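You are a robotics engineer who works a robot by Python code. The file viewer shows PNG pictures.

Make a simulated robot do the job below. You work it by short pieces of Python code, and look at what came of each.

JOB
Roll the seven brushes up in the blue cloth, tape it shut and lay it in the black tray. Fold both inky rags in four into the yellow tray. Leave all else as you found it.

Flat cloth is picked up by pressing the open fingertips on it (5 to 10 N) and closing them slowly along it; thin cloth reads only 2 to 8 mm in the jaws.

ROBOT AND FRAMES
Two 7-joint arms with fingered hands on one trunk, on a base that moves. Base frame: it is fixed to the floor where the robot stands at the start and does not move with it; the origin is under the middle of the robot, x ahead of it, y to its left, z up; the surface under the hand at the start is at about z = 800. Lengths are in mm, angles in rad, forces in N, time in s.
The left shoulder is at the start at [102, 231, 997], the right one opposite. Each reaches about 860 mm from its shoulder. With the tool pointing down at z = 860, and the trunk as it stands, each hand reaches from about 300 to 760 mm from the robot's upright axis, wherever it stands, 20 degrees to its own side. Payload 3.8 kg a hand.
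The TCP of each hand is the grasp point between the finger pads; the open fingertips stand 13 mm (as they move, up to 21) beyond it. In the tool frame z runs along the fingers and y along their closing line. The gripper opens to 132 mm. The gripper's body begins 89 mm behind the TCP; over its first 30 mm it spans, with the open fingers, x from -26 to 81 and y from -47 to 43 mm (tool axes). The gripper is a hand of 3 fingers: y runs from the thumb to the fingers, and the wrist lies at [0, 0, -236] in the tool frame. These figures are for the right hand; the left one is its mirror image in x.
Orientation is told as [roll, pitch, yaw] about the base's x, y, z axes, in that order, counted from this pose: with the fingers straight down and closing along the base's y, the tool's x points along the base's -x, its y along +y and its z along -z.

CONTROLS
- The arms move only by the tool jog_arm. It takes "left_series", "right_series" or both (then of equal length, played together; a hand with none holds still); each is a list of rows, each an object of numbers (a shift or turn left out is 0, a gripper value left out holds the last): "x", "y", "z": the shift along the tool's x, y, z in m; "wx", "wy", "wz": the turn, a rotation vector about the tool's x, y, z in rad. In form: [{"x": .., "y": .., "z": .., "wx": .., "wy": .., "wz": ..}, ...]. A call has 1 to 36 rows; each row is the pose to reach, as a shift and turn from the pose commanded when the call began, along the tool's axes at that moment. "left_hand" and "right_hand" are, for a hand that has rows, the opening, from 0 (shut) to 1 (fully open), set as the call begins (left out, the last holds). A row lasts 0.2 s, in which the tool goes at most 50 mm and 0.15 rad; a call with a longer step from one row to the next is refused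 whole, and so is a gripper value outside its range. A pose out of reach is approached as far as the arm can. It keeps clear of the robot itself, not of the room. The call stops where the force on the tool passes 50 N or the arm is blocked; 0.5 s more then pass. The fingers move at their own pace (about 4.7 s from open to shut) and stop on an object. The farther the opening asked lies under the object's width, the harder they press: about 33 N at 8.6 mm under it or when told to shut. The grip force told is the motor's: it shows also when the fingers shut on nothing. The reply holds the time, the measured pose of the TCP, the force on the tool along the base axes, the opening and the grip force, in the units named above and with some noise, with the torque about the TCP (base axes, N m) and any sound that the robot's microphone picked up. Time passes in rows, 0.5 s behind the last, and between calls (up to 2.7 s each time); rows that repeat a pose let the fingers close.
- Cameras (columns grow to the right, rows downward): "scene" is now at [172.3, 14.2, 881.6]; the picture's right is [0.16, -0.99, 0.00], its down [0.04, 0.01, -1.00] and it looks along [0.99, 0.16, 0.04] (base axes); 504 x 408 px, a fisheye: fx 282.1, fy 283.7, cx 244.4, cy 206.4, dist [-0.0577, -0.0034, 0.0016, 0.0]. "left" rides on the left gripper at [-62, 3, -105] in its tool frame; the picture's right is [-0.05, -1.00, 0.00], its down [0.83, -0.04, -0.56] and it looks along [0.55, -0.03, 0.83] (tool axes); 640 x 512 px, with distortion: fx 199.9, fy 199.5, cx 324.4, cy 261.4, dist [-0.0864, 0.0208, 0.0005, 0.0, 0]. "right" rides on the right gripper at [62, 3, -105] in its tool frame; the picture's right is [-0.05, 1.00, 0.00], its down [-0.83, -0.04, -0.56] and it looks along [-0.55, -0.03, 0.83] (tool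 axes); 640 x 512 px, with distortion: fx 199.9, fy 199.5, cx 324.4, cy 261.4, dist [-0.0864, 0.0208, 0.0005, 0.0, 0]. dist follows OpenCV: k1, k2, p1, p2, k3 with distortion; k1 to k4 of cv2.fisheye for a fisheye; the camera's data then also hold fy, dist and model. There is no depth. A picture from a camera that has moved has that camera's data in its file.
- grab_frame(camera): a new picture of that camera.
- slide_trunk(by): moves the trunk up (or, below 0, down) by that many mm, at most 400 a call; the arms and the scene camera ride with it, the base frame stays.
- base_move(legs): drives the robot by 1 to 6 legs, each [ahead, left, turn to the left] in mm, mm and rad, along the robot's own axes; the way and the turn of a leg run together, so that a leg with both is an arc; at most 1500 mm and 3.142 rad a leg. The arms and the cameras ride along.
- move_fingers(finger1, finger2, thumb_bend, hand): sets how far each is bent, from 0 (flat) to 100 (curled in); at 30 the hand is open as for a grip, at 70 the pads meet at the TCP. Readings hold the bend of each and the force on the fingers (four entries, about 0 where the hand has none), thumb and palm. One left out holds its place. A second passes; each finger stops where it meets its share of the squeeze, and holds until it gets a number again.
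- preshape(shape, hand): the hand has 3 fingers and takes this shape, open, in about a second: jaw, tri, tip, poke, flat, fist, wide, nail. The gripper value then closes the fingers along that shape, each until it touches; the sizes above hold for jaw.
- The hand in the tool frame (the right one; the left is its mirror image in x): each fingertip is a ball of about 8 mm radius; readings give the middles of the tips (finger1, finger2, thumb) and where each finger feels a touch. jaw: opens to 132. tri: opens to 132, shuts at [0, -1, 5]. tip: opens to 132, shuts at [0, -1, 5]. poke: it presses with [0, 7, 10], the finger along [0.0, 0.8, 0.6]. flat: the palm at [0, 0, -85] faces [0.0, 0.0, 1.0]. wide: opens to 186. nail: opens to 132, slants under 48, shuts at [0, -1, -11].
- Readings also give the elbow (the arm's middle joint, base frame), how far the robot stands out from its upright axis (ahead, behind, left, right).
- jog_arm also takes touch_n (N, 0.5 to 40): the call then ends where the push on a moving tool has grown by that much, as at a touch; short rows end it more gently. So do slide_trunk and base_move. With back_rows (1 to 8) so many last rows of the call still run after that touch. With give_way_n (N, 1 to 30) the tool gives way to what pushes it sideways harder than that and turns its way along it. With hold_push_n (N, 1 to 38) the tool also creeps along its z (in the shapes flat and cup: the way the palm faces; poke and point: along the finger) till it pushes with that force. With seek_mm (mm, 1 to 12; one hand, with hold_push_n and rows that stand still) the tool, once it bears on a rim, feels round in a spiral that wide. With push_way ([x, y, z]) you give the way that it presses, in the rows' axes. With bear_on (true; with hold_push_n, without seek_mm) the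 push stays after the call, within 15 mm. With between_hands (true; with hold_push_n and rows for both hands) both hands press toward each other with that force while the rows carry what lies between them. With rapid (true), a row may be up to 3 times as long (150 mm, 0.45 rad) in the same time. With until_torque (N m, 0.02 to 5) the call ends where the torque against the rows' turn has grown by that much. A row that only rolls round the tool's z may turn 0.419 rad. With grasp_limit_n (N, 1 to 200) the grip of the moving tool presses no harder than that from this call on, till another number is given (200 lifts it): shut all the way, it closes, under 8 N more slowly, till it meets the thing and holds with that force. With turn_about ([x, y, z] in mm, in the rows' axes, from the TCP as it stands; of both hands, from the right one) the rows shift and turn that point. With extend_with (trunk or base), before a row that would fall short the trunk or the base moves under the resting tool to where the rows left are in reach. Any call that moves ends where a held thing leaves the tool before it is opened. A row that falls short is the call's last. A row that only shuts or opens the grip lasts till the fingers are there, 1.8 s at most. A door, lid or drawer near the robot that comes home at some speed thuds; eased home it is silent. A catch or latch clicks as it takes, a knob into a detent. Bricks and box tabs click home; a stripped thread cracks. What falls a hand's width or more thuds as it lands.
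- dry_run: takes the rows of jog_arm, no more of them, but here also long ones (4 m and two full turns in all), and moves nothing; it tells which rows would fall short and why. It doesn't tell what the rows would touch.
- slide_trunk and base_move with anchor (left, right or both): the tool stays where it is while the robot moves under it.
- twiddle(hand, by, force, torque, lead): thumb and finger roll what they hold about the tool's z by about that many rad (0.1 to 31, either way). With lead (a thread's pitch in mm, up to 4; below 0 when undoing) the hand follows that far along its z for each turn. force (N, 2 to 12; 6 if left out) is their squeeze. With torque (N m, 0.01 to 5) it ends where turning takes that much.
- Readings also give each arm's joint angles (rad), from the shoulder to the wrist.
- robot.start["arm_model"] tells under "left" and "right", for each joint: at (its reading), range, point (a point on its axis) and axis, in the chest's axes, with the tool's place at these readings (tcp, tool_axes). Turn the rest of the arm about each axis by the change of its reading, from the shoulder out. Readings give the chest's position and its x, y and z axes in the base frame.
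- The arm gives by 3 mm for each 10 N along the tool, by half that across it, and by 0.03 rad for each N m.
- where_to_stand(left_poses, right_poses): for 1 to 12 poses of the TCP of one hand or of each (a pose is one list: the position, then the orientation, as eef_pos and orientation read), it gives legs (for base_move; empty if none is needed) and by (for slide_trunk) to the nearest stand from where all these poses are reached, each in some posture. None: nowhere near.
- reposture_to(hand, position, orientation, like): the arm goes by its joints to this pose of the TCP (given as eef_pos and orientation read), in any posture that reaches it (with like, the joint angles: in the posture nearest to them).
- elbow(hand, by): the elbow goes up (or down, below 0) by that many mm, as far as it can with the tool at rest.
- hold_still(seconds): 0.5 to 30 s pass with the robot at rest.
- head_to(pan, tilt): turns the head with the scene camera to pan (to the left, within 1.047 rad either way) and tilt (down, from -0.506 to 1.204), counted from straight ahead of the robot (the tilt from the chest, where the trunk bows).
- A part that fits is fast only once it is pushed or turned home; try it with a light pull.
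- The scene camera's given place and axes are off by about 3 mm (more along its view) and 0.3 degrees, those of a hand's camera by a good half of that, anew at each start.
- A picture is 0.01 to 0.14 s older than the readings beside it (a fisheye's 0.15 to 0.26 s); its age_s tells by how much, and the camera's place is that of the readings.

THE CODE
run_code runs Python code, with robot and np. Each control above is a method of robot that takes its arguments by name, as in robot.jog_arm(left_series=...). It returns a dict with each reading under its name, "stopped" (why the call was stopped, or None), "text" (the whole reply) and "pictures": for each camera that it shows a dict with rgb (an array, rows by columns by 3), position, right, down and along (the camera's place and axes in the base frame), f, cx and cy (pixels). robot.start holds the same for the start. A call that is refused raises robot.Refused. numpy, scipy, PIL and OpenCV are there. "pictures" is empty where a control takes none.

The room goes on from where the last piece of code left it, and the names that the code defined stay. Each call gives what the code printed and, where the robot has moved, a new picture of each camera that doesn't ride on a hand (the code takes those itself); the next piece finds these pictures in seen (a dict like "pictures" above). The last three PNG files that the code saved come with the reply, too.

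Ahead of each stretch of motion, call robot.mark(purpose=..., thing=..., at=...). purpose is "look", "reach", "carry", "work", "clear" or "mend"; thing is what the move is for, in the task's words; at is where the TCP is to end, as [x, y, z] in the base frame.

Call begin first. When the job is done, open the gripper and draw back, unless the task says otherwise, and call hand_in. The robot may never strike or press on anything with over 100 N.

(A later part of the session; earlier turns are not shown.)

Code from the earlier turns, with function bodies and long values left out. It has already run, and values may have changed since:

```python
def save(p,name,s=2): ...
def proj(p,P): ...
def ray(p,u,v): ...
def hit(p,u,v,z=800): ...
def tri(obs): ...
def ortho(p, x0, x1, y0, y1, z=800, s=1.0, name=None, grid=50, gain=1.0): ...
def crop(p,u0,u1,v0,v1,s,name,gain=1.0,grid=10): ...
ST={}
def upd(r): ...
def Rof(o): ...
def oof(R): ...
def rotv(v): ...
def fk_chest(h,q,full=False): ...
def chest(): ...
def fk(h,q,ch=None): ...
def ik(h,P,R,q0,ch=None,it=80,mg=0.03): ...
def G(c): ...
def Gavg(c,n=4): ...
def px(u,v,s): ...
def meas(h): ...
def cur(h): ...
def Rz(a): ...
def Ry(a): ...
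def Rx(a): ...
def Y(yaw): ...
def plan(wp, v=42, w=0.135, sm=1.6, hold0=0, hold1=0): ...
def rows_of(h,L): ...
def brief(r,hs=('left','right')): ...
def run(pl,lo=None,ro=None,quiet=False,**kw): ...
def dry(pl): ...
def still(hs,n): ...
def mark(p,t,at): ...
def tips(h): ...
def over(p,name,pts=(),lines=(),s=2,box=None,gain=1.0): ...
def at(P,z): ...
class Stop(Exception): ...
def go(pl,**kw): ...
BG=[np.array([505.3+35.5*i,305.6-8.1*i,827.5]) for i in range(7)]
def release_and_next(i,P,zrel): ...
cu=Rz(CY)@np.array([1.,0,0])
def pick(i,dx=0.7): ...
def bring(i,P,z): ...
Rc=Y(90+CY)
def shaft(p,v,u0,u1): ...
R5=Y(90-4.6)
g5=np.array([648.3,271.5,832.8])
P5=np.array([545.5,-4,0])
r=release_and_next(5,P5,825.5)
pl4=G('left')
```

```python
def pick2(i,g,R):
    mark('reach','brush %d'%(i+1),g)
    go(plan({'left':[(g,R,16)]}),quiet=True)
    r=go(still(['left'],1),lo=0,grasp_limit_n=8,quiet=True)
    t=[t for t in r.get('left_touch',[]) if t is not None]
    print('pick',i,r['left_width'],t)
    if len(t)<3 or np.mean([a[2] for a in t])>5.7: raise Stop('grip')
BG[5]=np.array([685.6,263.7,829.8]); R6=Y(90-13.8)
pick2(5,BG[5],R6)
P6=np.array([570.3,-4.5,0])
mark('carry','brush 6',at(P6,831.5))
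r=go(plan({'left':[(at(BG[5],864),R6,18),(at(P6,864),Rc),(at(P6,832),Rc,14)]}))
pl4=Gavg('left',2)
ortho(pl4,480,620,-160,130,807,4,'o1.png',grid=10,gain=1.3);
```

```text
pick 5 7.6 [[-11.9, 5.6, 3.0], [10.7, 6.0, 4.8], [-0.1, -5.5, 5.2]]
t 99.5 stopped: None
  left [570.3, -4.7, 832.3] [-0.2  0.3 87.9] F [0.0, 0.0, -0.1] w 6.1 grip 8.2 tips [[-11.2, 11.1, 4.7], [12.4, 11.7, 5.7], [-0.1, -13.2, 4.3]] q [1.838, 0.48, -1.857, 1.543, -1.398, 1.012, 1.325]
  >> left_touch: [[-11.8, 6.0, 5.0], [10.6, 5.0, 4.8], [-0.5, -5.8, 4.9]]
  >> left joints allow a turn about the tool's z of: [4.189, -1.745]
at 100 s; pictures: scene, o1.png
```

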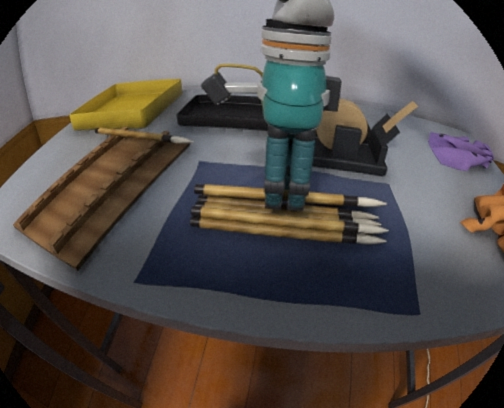

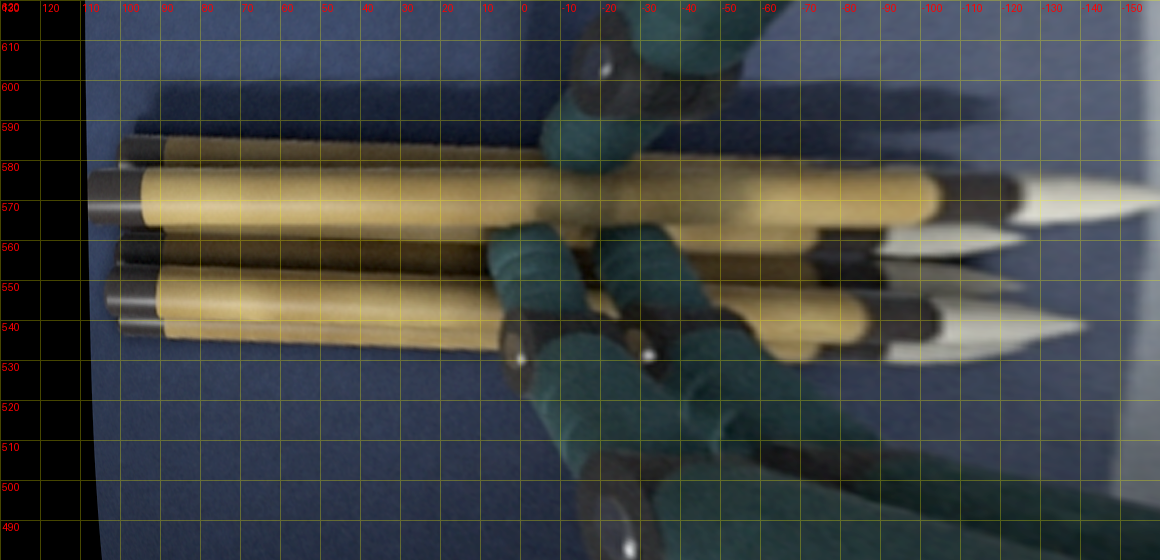

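```python
Rc6=Y(90-3.6); P6=np.array([570.5,-4.5,0])
mark('carry','brush 6',at(P6,830))
go(plan({'left':[(at(P6,830),Rc6,8)]},sm=0.5),quiet=True)
mark('clear','brush 6',at(P6,830))
go(still(['left'],1),lo=15,quiet=True)
BG[6]=np.array([722.3,255.5,830.3]); R7=Y(90-13.3)
mark('reach','brush 7',BG[6])
r=go(plan({'left':[(at(P6,862),Rc,20),(at(BG[6],874),R7),(at(BG[6],856),R7,20)]},hold0=0),lo=None)
ortho(Gavg('right'),480,640,-180,150,807,4,'o1.png',grid=20,gain=1.3);
pl4=G('left'); ortho(pl4,660,800,120,380,826,5,'o2.png',grid=10,gain=1.3);
```

```text
t 103.9 stopped: None
  left [721.6, 256.0, 854.8] [-0.1  0.  76.7] F [-0.1, -0.4, 0.2] w 15.8 grip 0.0 tips [[-12.3, 15.5, 4.9], [11.3, 15.3, 4.5], [0.2, -15.6, 4.2]] q [1.656, 0.827, -1.778, 1.052, -1.237, 1.171, 0.257]
  >> left joints allow a turn about the tool's z of: [3.142, -2.967]
at 104 s; pictures: scene, o1.png, o2.png
```

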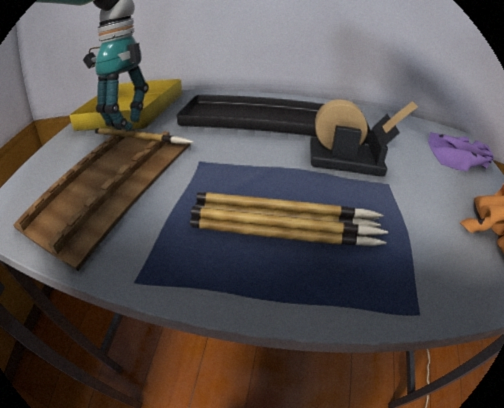

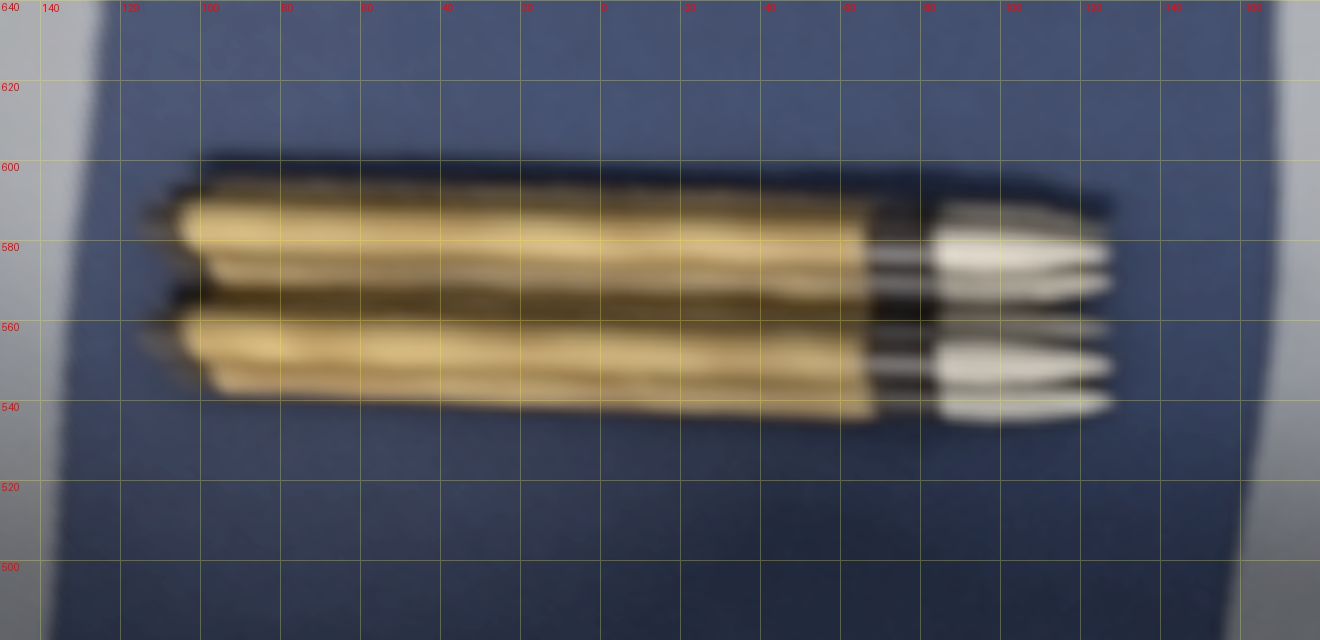

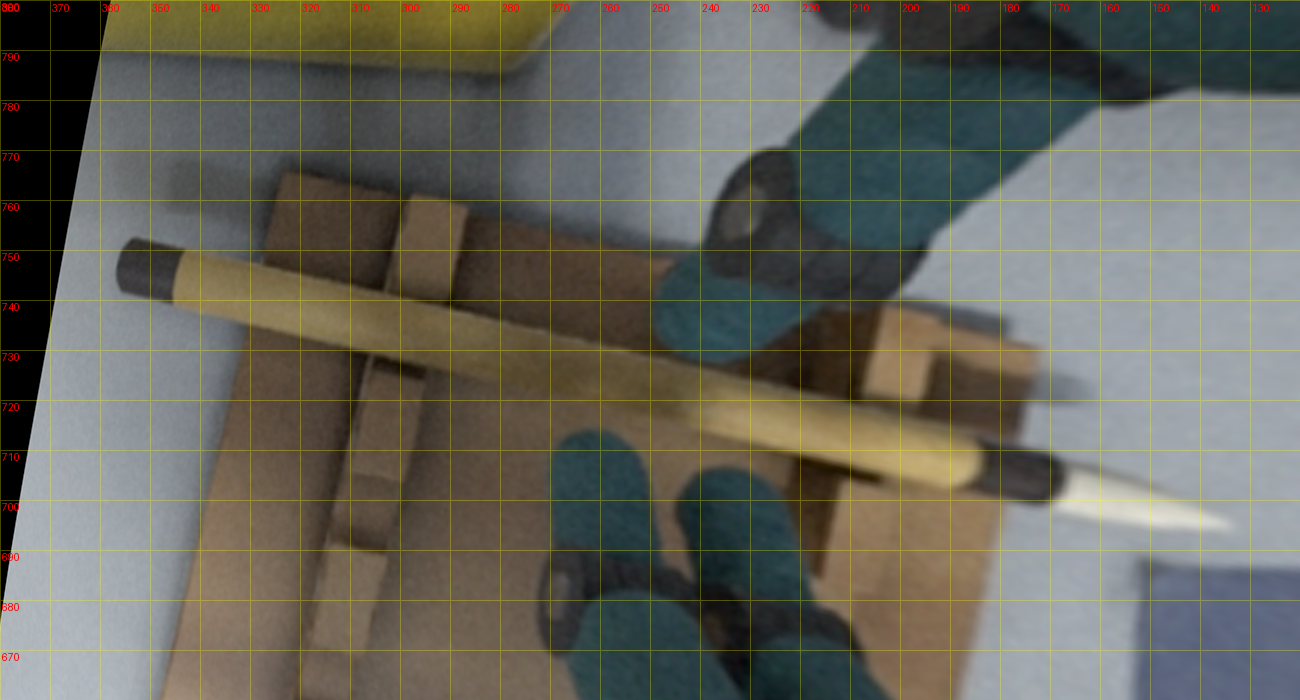

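```python
BG[6]=np.array([723.3,255.3,829.8]); R7=Y(90-13.1)
mark('reach','brush 7',BG[6])
go(plan({'left':[(BG[6],R7,13)]}),lo=21,quiet=True)
r=go(still(['left'],1),lo=0,grasp_limit_n=8,quiet=True)
t=[t for t in r.get('left_touch',[]) if t is not None]; print(r['left_width'],t)
if len(t)<3 or np.mean([a[2] for a in t])>5.7: raise Stop('grip')
P7=np.array([557.5,-4.2,0])
mark('carry','brush 7',at(P7,836))
r=go(plan({'left':[(at(BG[6],866),R7,18),(at(P7,868),Rc),(at(P7,836),Rc,14)]}))
pl4=Gavg('left',2)
ortho(pl4,480,620,-160,130,817,4,'o1.png',grid=10,gain=1.3);
```

```text
9.3 [[-11.3, 4.6, 6.1], [12.1, 5.8, 4.6], [-0.5, -7.2, 4.1]]
t 109.5 stopped: None
  left [556.5, -3.9, 836.0] [ 0.3  0.2 88.1] F [-0.3, -0.2, 0.1] w 7.3 grip 7.7 tips [[-10.7, 11.8, 4.6], [11.8, 12.1, 6.6], [-0.3, -13.0, 4.2]] q [1.861, 0.49, -1.866, 1.599, -1.396, 1.004, 1.367]
  >> left_touch: [[-12.1, 5.6, 5.5], [11.0, 5.0, 4.7], [-0.5, -6.7, 4.8]]
  >> left joints allow a turn about the tool's z of: [4.363, -2.269]
at 110 s; pictures: scene, o1.png
```

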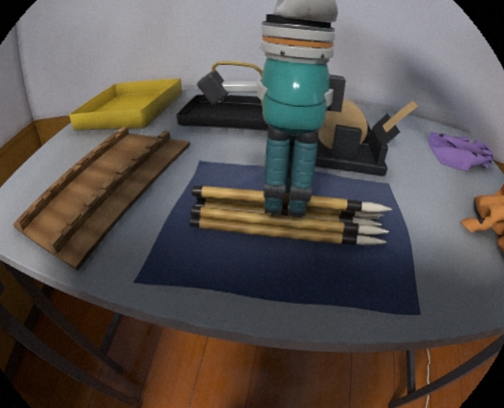

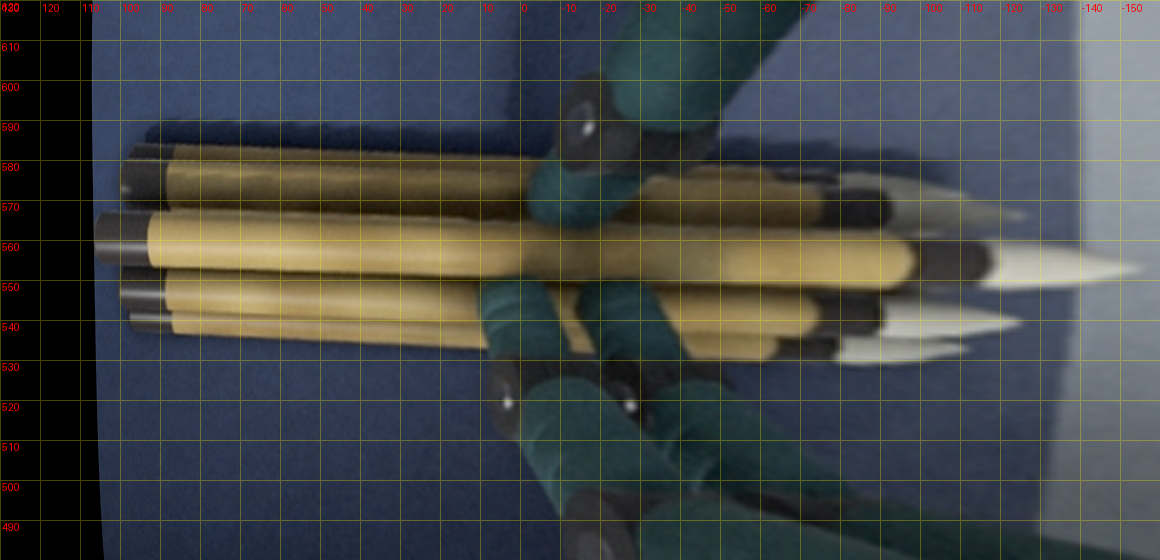

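```python
mark('clear','brush 7',at(P7,865))
go(still(['left'],1),lo=15,quiet=True)
r=go(plan({'left':[(at(P7,866)+[-8,8,0],Rc,20)]}),quiet=True)
ortho(Gavg('left'),420,700,-180,150,812,4,'o1.png',grid=20,gain=1.3);
Re=Y(86.5)
NL=np.array([474.,88,0]); NR=np.array([466.,-100,0])
pl=plan({'left':[(at(NL,875),Re),(at(NL,845),Re,18)],'right':[(at(NR,900),Re),(at(NR,845),Re,25)]})
dry(pl)
for h,P in(('left',NL),('right',NR)):
    for R,p in((Re,at(P,815)),(Ry(30)@Re,at(P,830)+[105,0,0]),(Re,at(P,815)+[180,0,0]),(Ry(-30)@Re,at(P,830)+[60,0,0])):
        q,e1,e2,el=ik(h,p,R,ST[h+'_joint angles']); print(h,q.round(2),round(e1,1),round(e2,3),el.round())
```

```text
dry 15 rows: every row is in reach
left fingertips at the last pose, as now bent (base frame): [[459.0, 101.0, 838.0], [457.0, 77.0, 840.0], [491.0, 87.0, 840.0]]
right fingertips at the last pose, as now bent (base frame): [[391.0, -108.0, 840.0], [393.0, -84.0, 840.0], [541.0, -105.0, 841.0]]
left [ 1.55  0.81 -1.66  2.07 -1.81  1.2   1.57] 0.0 0.0 [ 462.  364. 1167.]
left [ 1.64  0.48 -1.77  0.99 -0.96  1.51  0.64] 0.0 0.0 [ 486.  261. 1158.]
left [ 1.59  0.62 -1.61  1.3  -1.52  1.2   0.94] 0.0 0.0 [ 480.  306. 1159.]
left [ 1.62  0.76 -1.83  2.22 -2.45  1.32  2.01] 0.0 0.0 [ 470.  345. 1178.]
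right [ 1.5   0.85 -1.61  2.11  1.29 -1.24 -1.45] 0.0 0.0 [ 454. -380. 1156.]
right [ 1.54  0.55 -1.56  1.07  2.   -1.59 -2.31] 0.0 0.0 [ 480. -288. 1136.]
right [ 1.52  0.67 -1.52  1.37  1.53 -1.25 -2.06] 0.0 0.0 [ 474. -325. 1146.]
right [ 1.5   0.81 -1.73  2.26  0.65 -1.39 -1.09] 0.0 0.0 [ 457. -371. 1150.]
at 112 s; pictures: scene, o1.png
```

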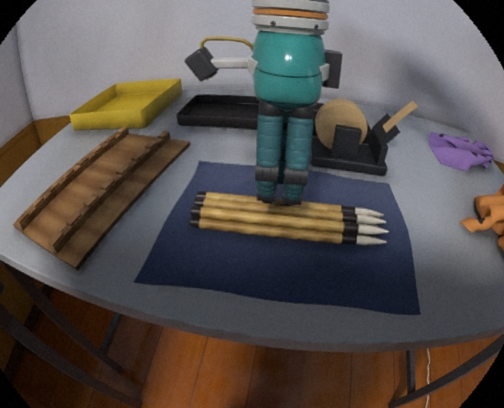

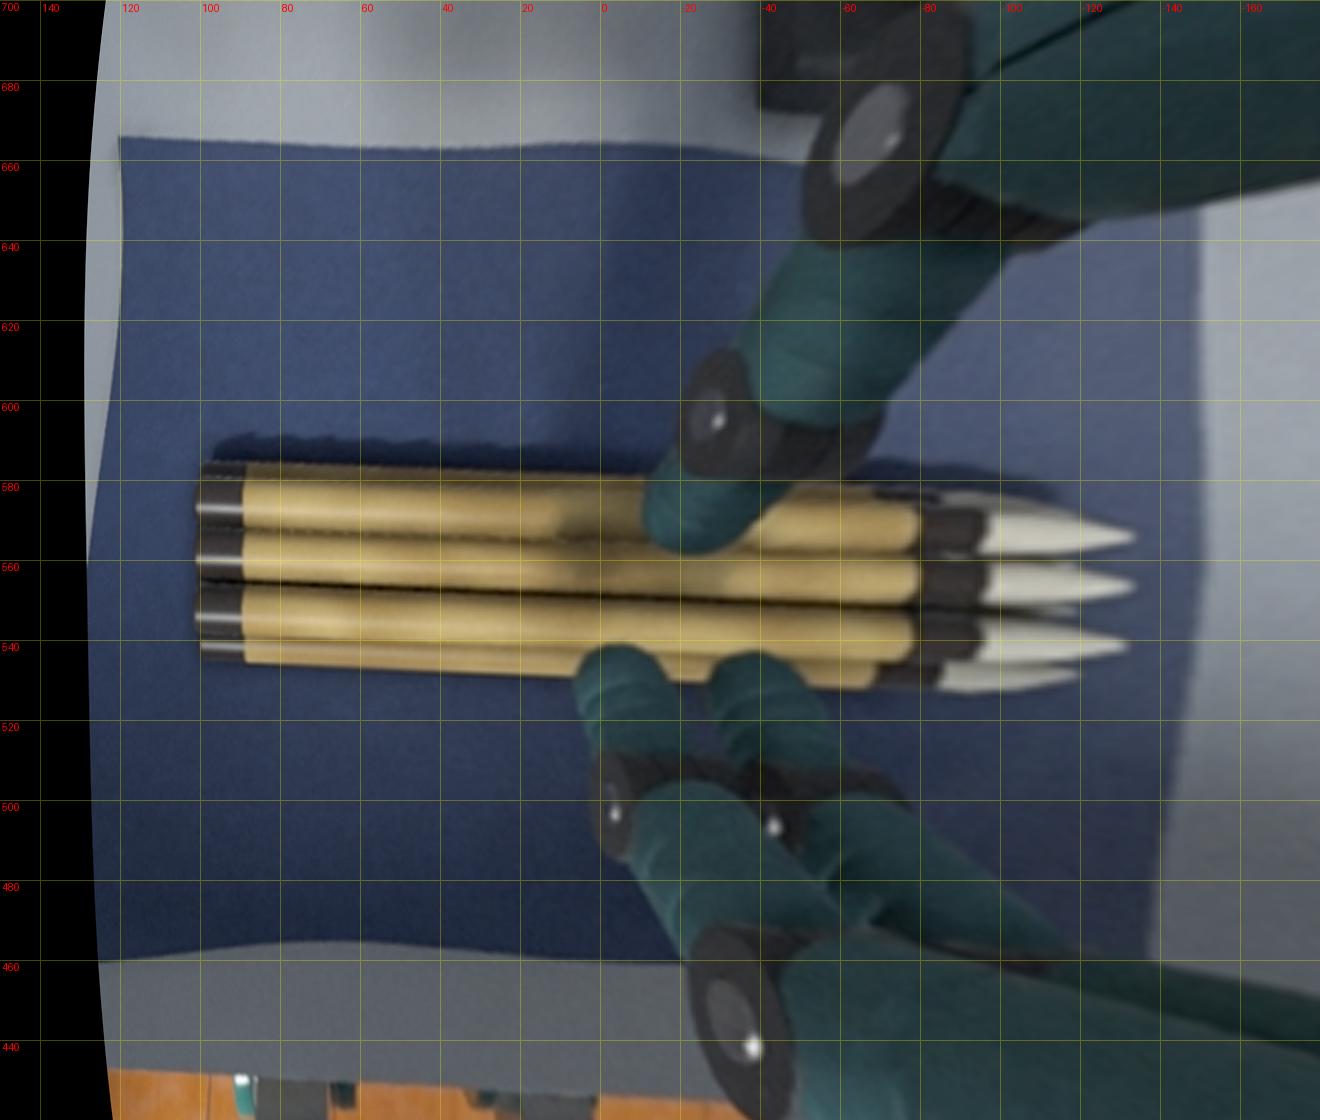

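```python
mark('reach','the near edge of the blue cloth',at(NL,840))
pl=plan({'left':[(at(NL,870),Re),(at(NL,840),Re,18)],'right':[(at(NR,900),Re),(at(NR,840),Re,25)]})
r=go(pl,lo=28,ro=28)
a=Gavg('left',2); b=Gavg('right',2)
ortho(a,400,700,-180,200,801,3.3,'o1.png',grid=20,gain=1.5);
ortho(b,400,700,-220,160,801,3.3,'o2.png',grid=20,gain=1.5);
print(tips('left'),tips('right'))
```

```text
t 115.4 stopped: None
  left [473.7, 87.8, 839.3] [-0.1  0.1 86.7] F [-0.3, 0.0, 0.1] w 28.1 grip 0.1 tips [[-12.3, 22.4, 4.7], [11.5, 22.2, 4.4], [0.3, -23.3, 4.3]] q [1.892, 0.761, -1.979, 2.093, -1.649, 0.913, 1.62]
  right [465.9, -100.6, 840.0] [ 0.   0.3 86.6] F [0.1, 0.2, 0.2] w 27.4 grip 0.0 tips [[11.7, 22.3, 4.7], [-11.8, 21.6, 5.6], [0.3, -23.0, 3.8]] q [1.707, 0.852, -1.78, 2.14, 1.405, -1.105, -1.422]
  >> left joints allow a turn about the tool's z of: [4.538, -1.396]
  >> right joints allow a turn about the tool's z of: [4.538, -1.571]
[[452.05678079 101.36333537 834.53061894]
 [450.88109801  77.59220442 834.8786177 ]
 [496.95181351  86.14561006 835.04721708]] [[ 442.93926027 -110.9697373   835.35855851]
 [ 445.04209912  -87.55835575  834.34107025]
 [ 488.83982941 -102.29292211  836.20154749]]
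at 115 s; pictures: scene, o1.png, o2.png
```

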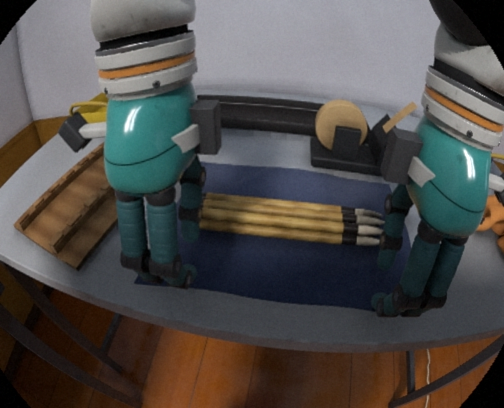

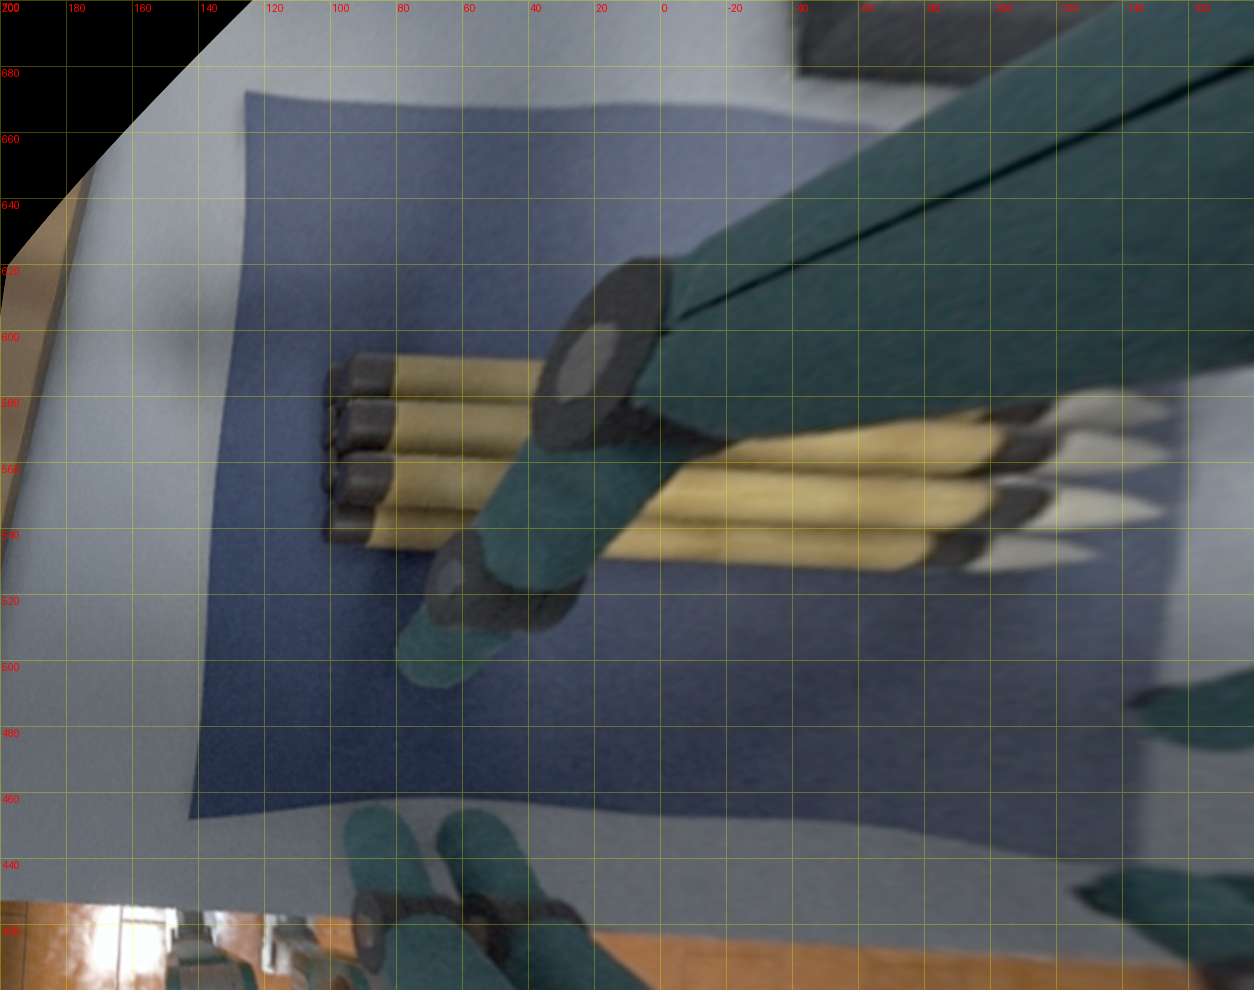

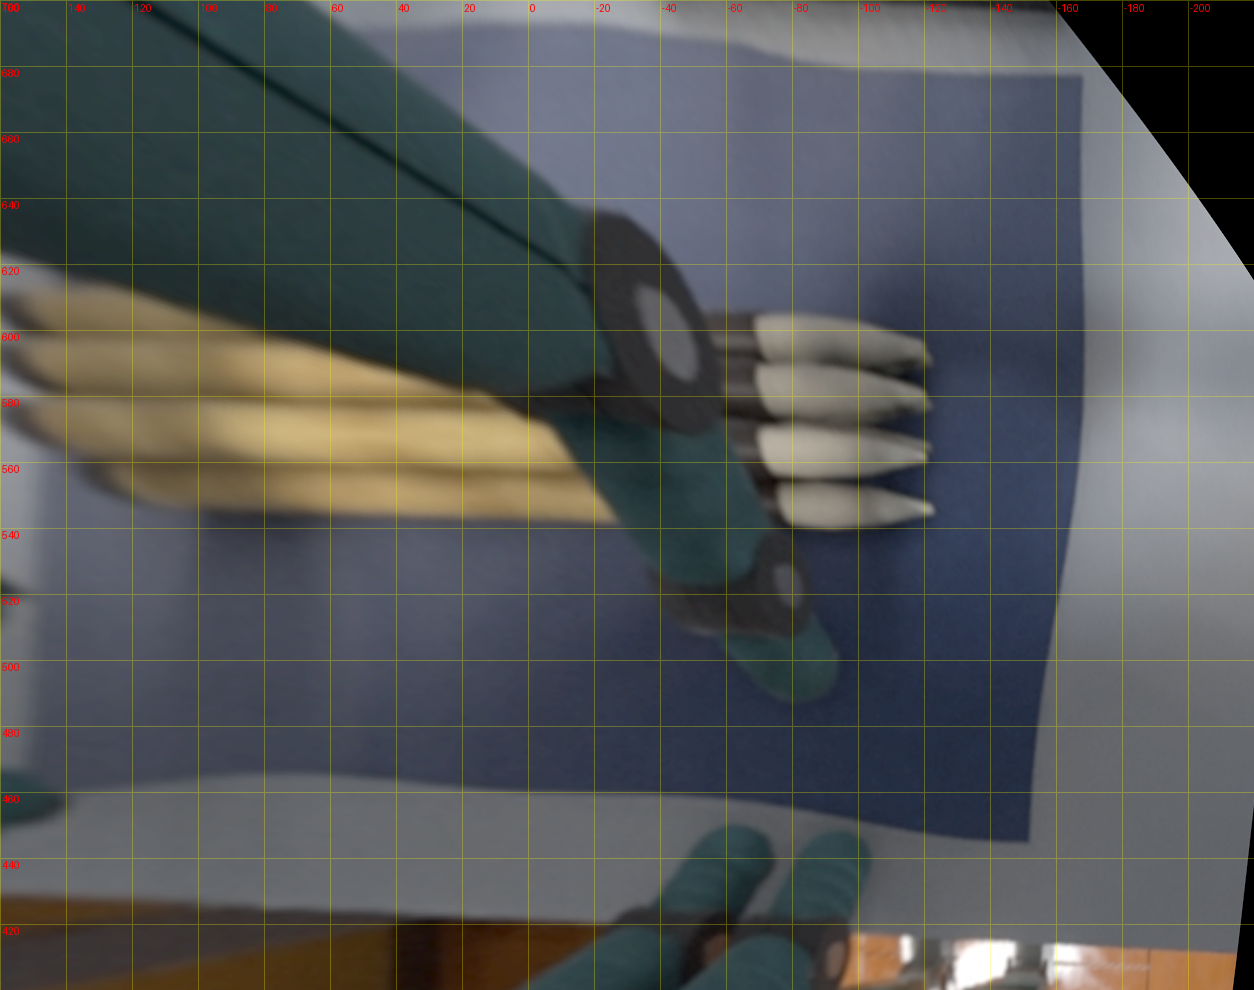

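```python
NL=np.array([470.,88,0]); NR=np.array([464.5,-100,0])
mark('reach','the near edge of the blue cloth',at(NL,813))
go(plan({'left':[(at(NL,815.5),Re,16)],'right':[(at(NR,820.5),Re,16)]},sm=1),quiet=True)
r=run(still(['left','right'],4),hold_push_n=6)
```

```text
t 117.4 stopped: None
  left [469.4, 88.1, 812.7] [-0.1  0.  86.7] F [-0.7, 0.9, 7.2] w 28.3 grip 0.1 tips [[-12.3, 22.4, 4.7], [11.5, 22.2, 4.4], [0.3, -23.3, 4.3]] q [1.845, 0.721, -2.012, 2.066, -1.719, 0.881, 1.662]
  right [464.4, -100.4, 815.4] [-0.2  0.2 86.6] F [0.0, -1.2, 9.3] w 28.1 grip 0.0 tips [[11.7, 22.3, 4.7], [-11.8, 21.6, 5.6], [0.3, -23.0, 3.8]] q [1.658, 0.82, -1.805, 2.108, 1.34, -1.084, -1.405]
  >> left_mean force: [-0.25, 0.38, 4.06]
  >> left_touch: [[-12.6, 20.4, 13.8], -, -]
  >> right_mean force: [0.02, -0.22, 2.69]
  >> right_touch: [[9.9, 21.0, 14.9], [-13.5, 21.0, 14.0], -]
  >> left joints allow a turn about the tool's z of: [4.712, -1.396]
  >> right joints allow a turn about the tool's z of: [4.538, -1.571]
at 117 s; pictures: scene
```

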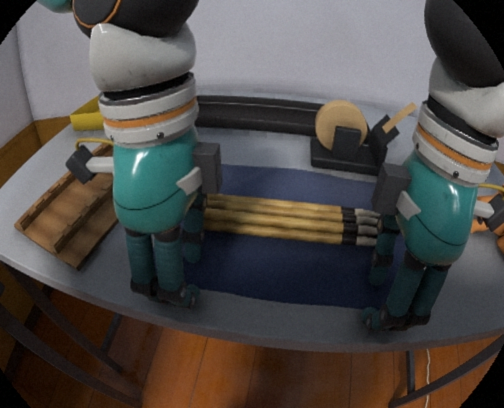

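```python
print(ST['left_finger forces'],ST['right_finger forces'],ST['left_ft_torque'],ST['right_ft_torque'])
a=Gavg('left',2); b=Gavg('right',2)
over(a,'l.png',pts=list(tips('left')),s=5,box=(220,430,160,400),gain=1.7)
over(b,'r.png',pts=list(tips('right')),s=5,box=(220,430,160,400),gain=1.7)
```

```text
[5.0, 0.0, 0.1, 0.0, 0.0, 0.0] [1.1, 1.7, 0.0, 0.0, 0.0, 0.1] [0.08, 0.04, 0.0] [-0.04, -0.1, -0.01]
at 117 s; pictures: l.png, r.png
```

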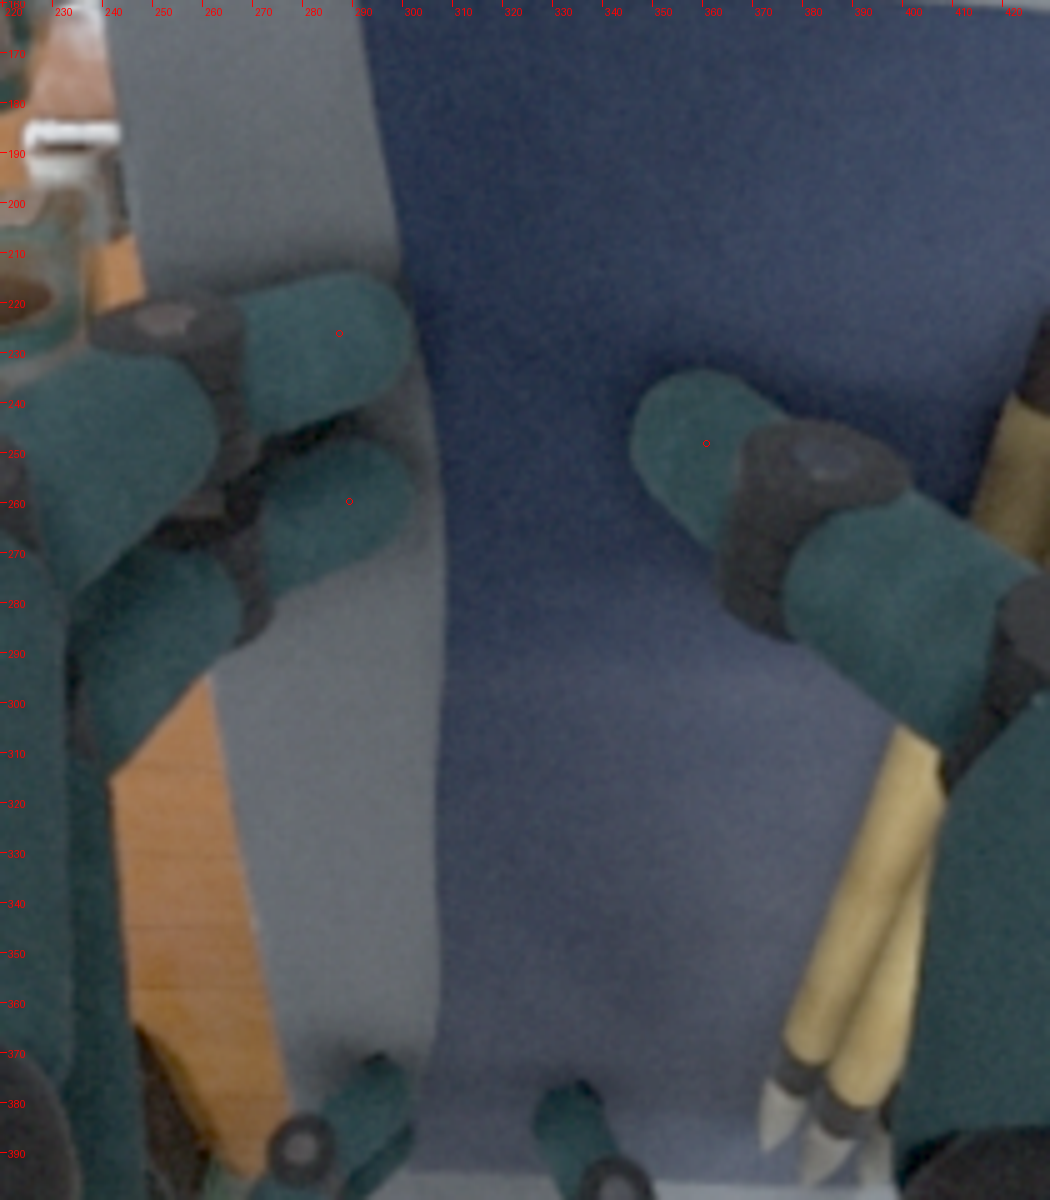

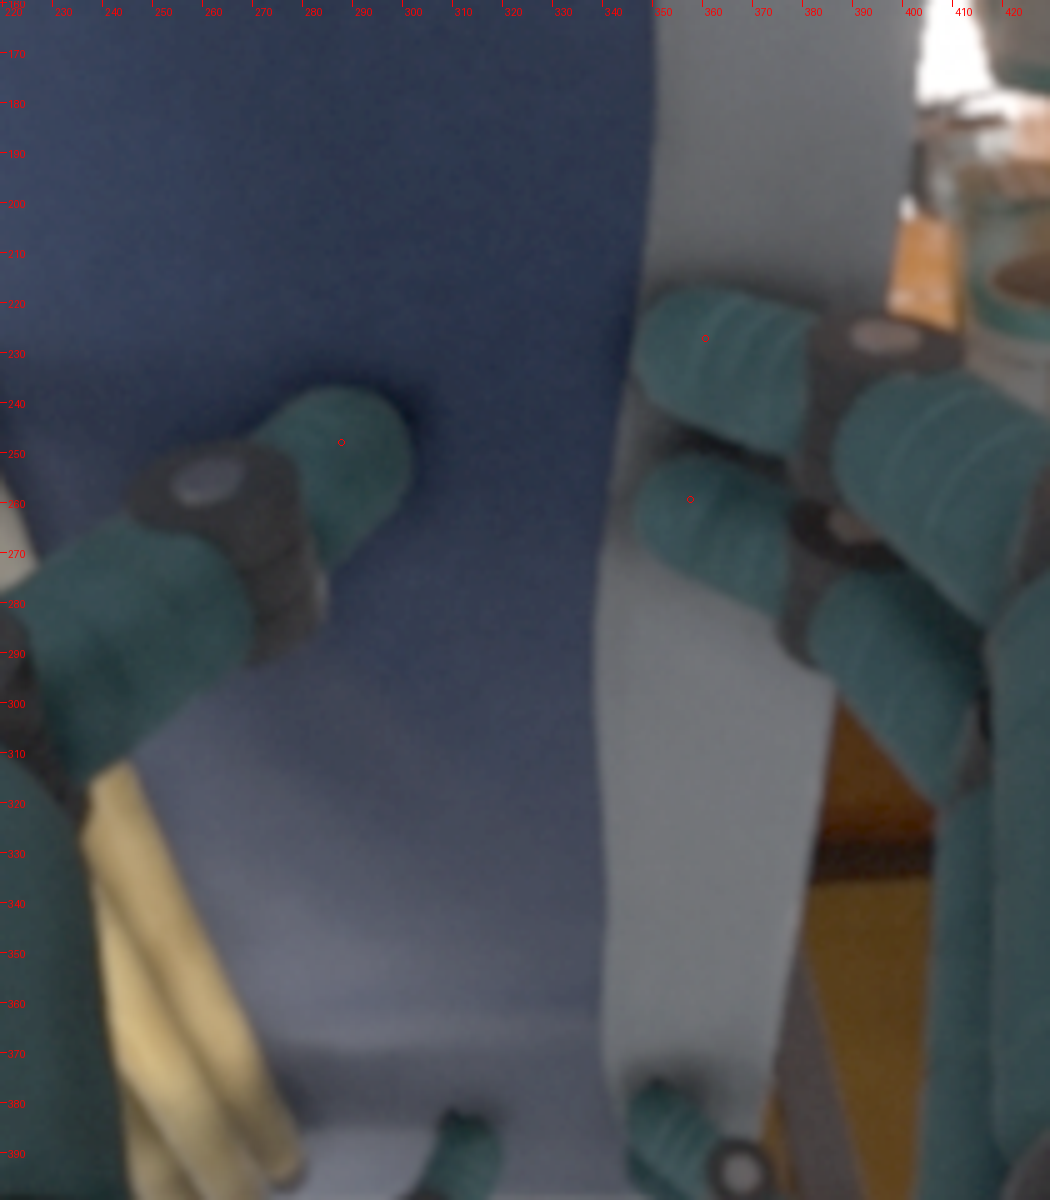

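```python
mark('work','pinch the near edge of the blue cloth',at(NL,813))
r=run(still(['left','right'],6),lo=0,ro=0,hold_push_n=6,grasp_limit_n=20)
a=Gavg('left',2); b=Gavg('right',2)
over(a,'l.png',pts=list(tips('left')),s=4,box=(180,470,100,400),gain=1.7)
over(b,'r.png',pts=list(tips('right')),s=4,box=(180,470,100,400),gain=1.7)
over(Gavg('scene',2),'s.png',s=4,box=(100,460,140,350),gain=1.6)
```

```text
t 120.5 stopped: None
  left [469.6, 86.9, 812.9] [-0.2  0.2 86.6] F [0.1, -1.0, 8.2] w 0.0 grip 20.2 tips [[-11.8, 4.0, 6.7], [11.2, 3.6, 6.5], [-0.3, -6.1, 4.2]] q [1.845, 0.721, -2.009, 2.07, -1.723, 0.881, 1.663]
  right [465.0, -99.8, 815.1] [-0.2  0.1 86.7] F [0.6, 1.5, 5.6] w 0.0 grip 20.2 tips [[12.0, 4.3, 4.8], [-12.0, 4.6, 5.3], [0.6, -6.8, 3.1]] q [1.656, 0.82, -1.803, 2.11, 1.337, -1.082, -1.405]
  >> left_mean force: [0.15, -1.31, 5.56]
  >> left_touch: [[-14.7, 2.6, 15.2], [9.0, 2.7, 14.8], -]
  >> right_mean force: [0.56, 1.47, 5.42]
  >> right_touch: [[10.8, 2.4, 13.7], -, -]
  >> left joints allow a turn about the tool's z of: [4.712, -1.396]
  >> right joints allow a turn about the tool's z of: [4.538, -1.571]
at 121 s; pictures: scene, l.png, r.png, s.png
```

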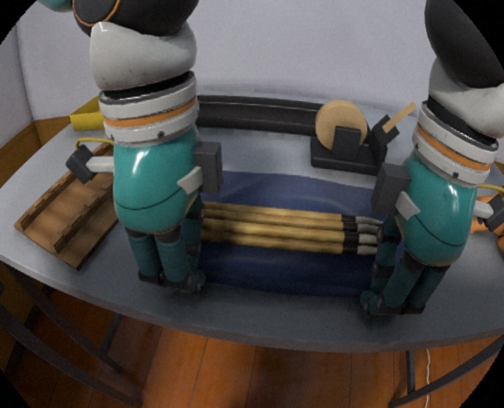

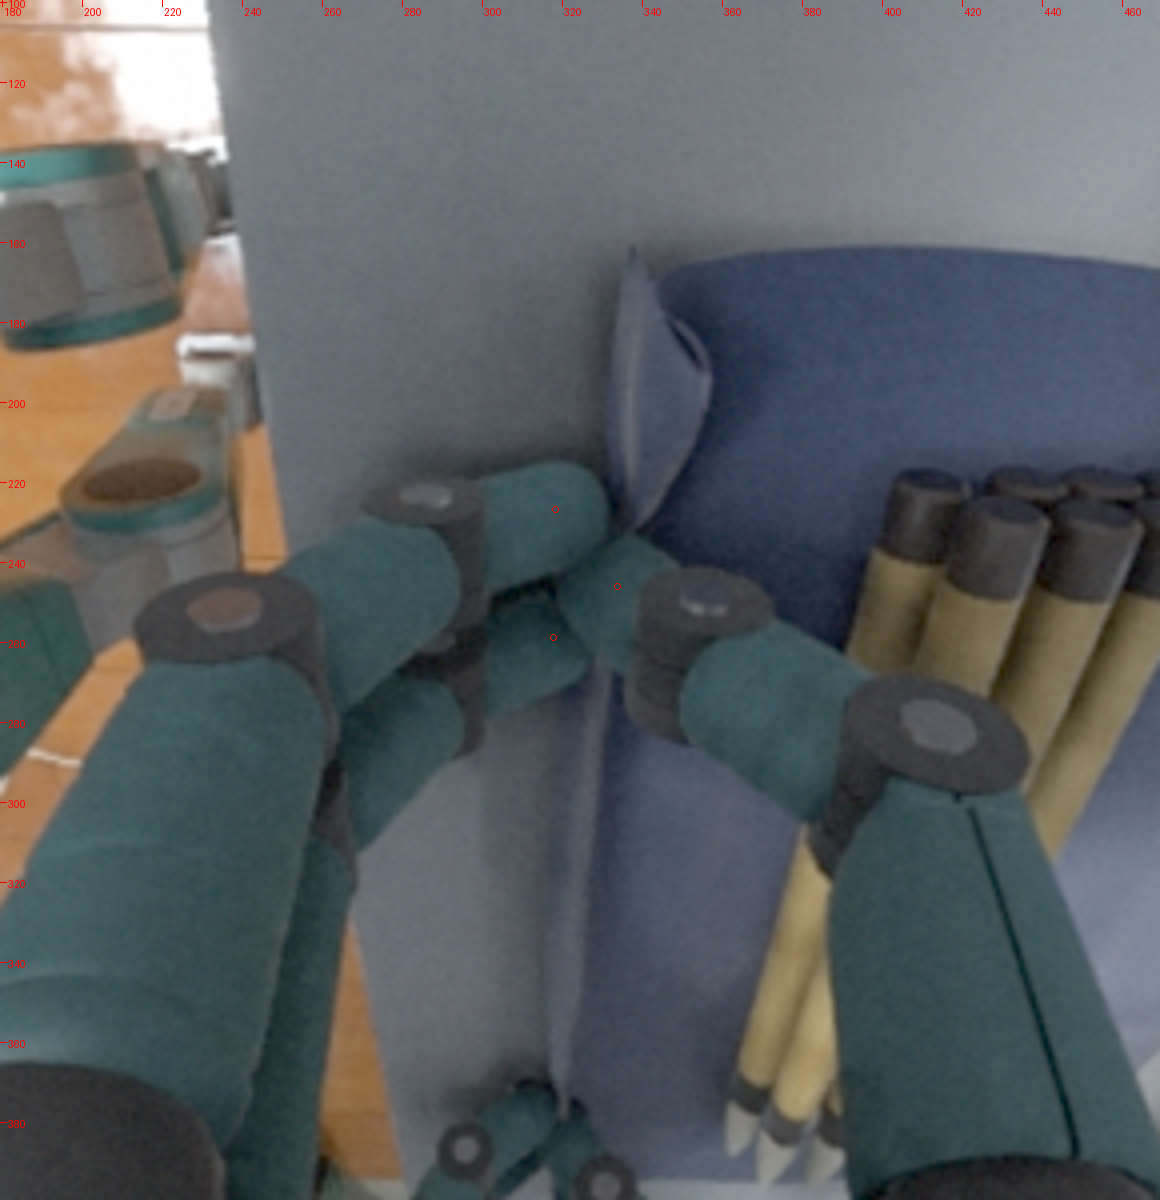

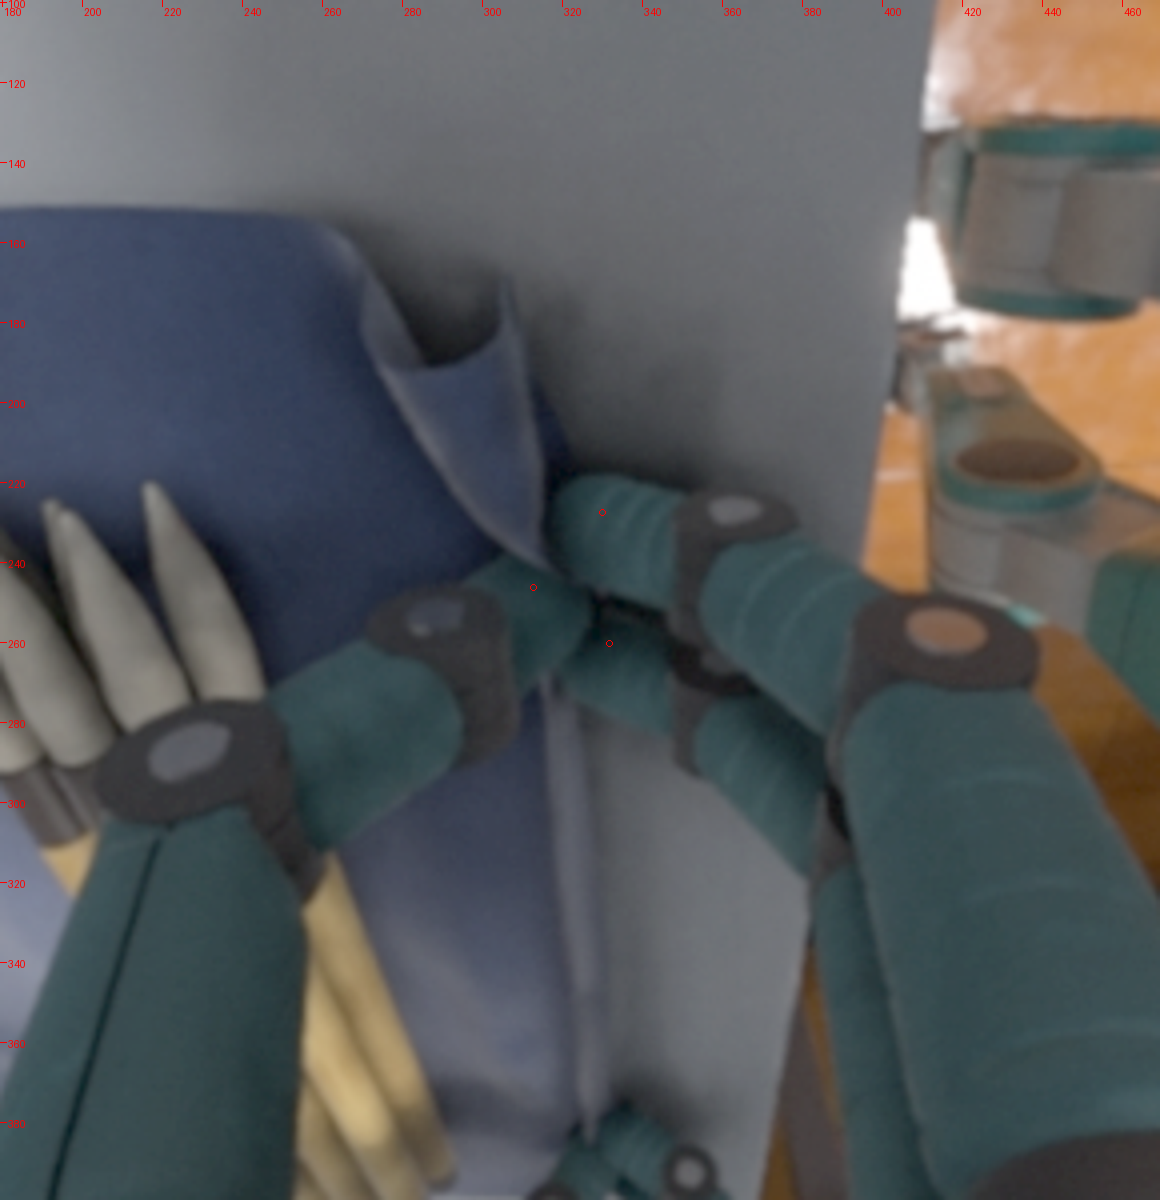

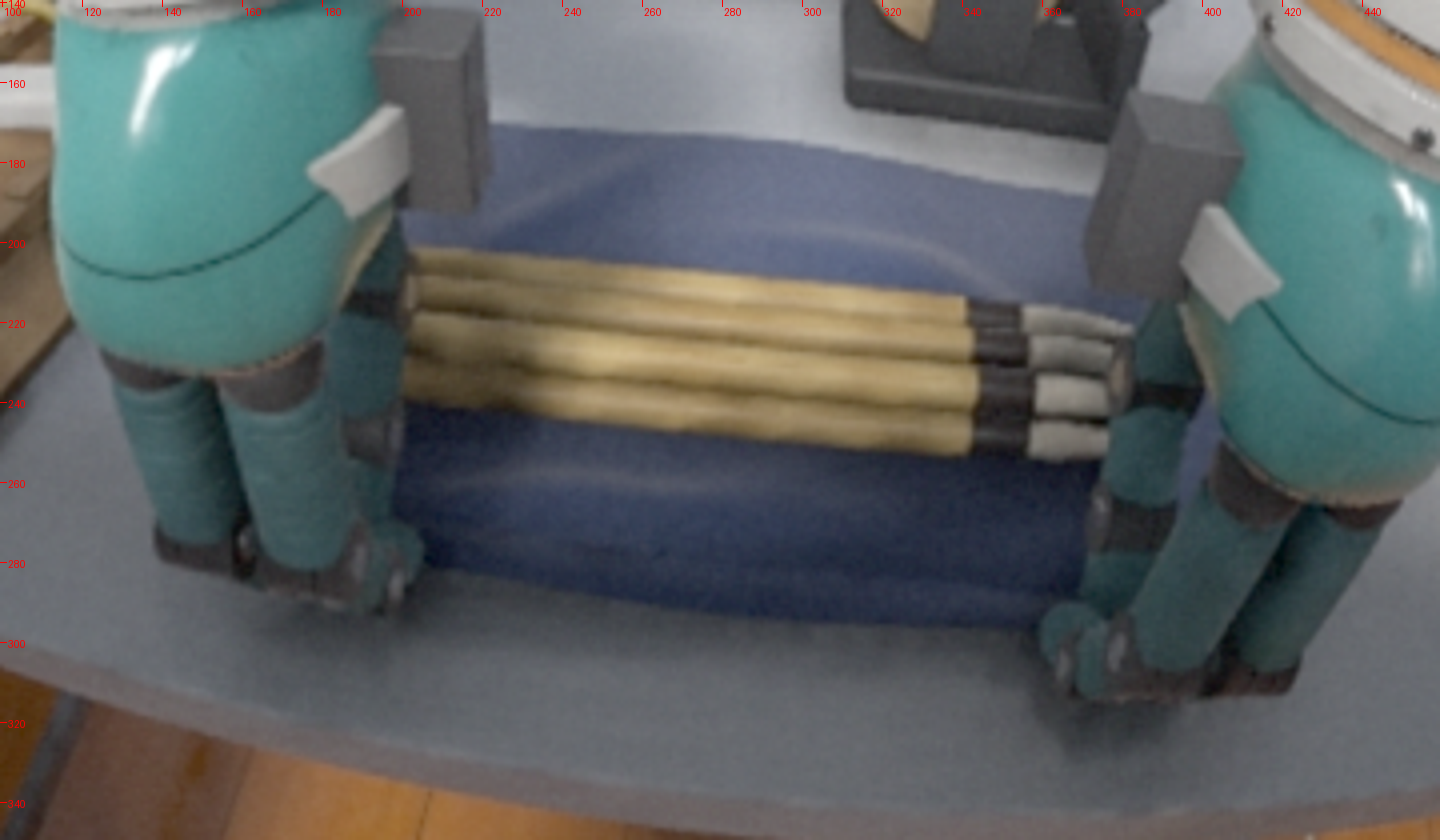

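```python
def two(dx,z,tilt,v=14,dy=0):
    R=Rz(-3)@Ry(tilt)@Rz(3)@Re
    return {'left':(at(NL,z)+dx*cu+[0,-dy,0],R,v),'right':(at(NR,z+2.5)+dx*cu+[0,dy,0],R,v)}
def seq(*L): return {h:[e[h] for e in L] for h in('left','right')}
mark('work','fold the blue cloth over the brushes',at(NL,848)+[20,0,0])
r=go(plan(seq(two(3,826,0,12),two(20,848,4,12))))
def views(g=1.7,box=(150,500,60,420),s=3):
    a=Gavg('left',2); b=Gavg('right',2); c=Gavg('scene',2)
    over(a,'l.png',s=s,box=box,gain=g); over(b,'r.png',s=s,box=box,gain=g); over(c,'s.png',s=4,box=(100,460,110,350),gain=1.6)
    return a,b,c
a,b,c=views()
```

```text
t 122.2 stopped: None
  left [490.2, 86.9, 846.2] [ 3.9  0.4 86.5] F [-0.5, -3.1, -0.2] w 0.0 grip 20.2 tips [[-13.0, 3.5, 4.4], [11.2, 3.6, 6.5], [-0.3, -6.1, 4.2]] q [1.88, 0.77, -1.944, 1.984, -1.477, 0.944, 1.424]
  right [483.9, -100.6, 848.3] [ 3.9 -0.2 86.5] F [0.1, 3.0, -0.2] w 0.0 grip 20.0 tips [[12.0, 4.3, 4.8], [-12.0, 4.6, 5.3], [0.0, -7.0, 4.7]] q [1.702, 0.866, -1.742, 2.037, 1.55, -1.115, -1.585]
  >> left joints allow a turn about the tool's z of: [4.363, -1.571]
  >> right joints allow a turn about the tool's z of: [4.538, -1.396]
at 122 s; pictures: scene, l.png, r.png, s.png
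```

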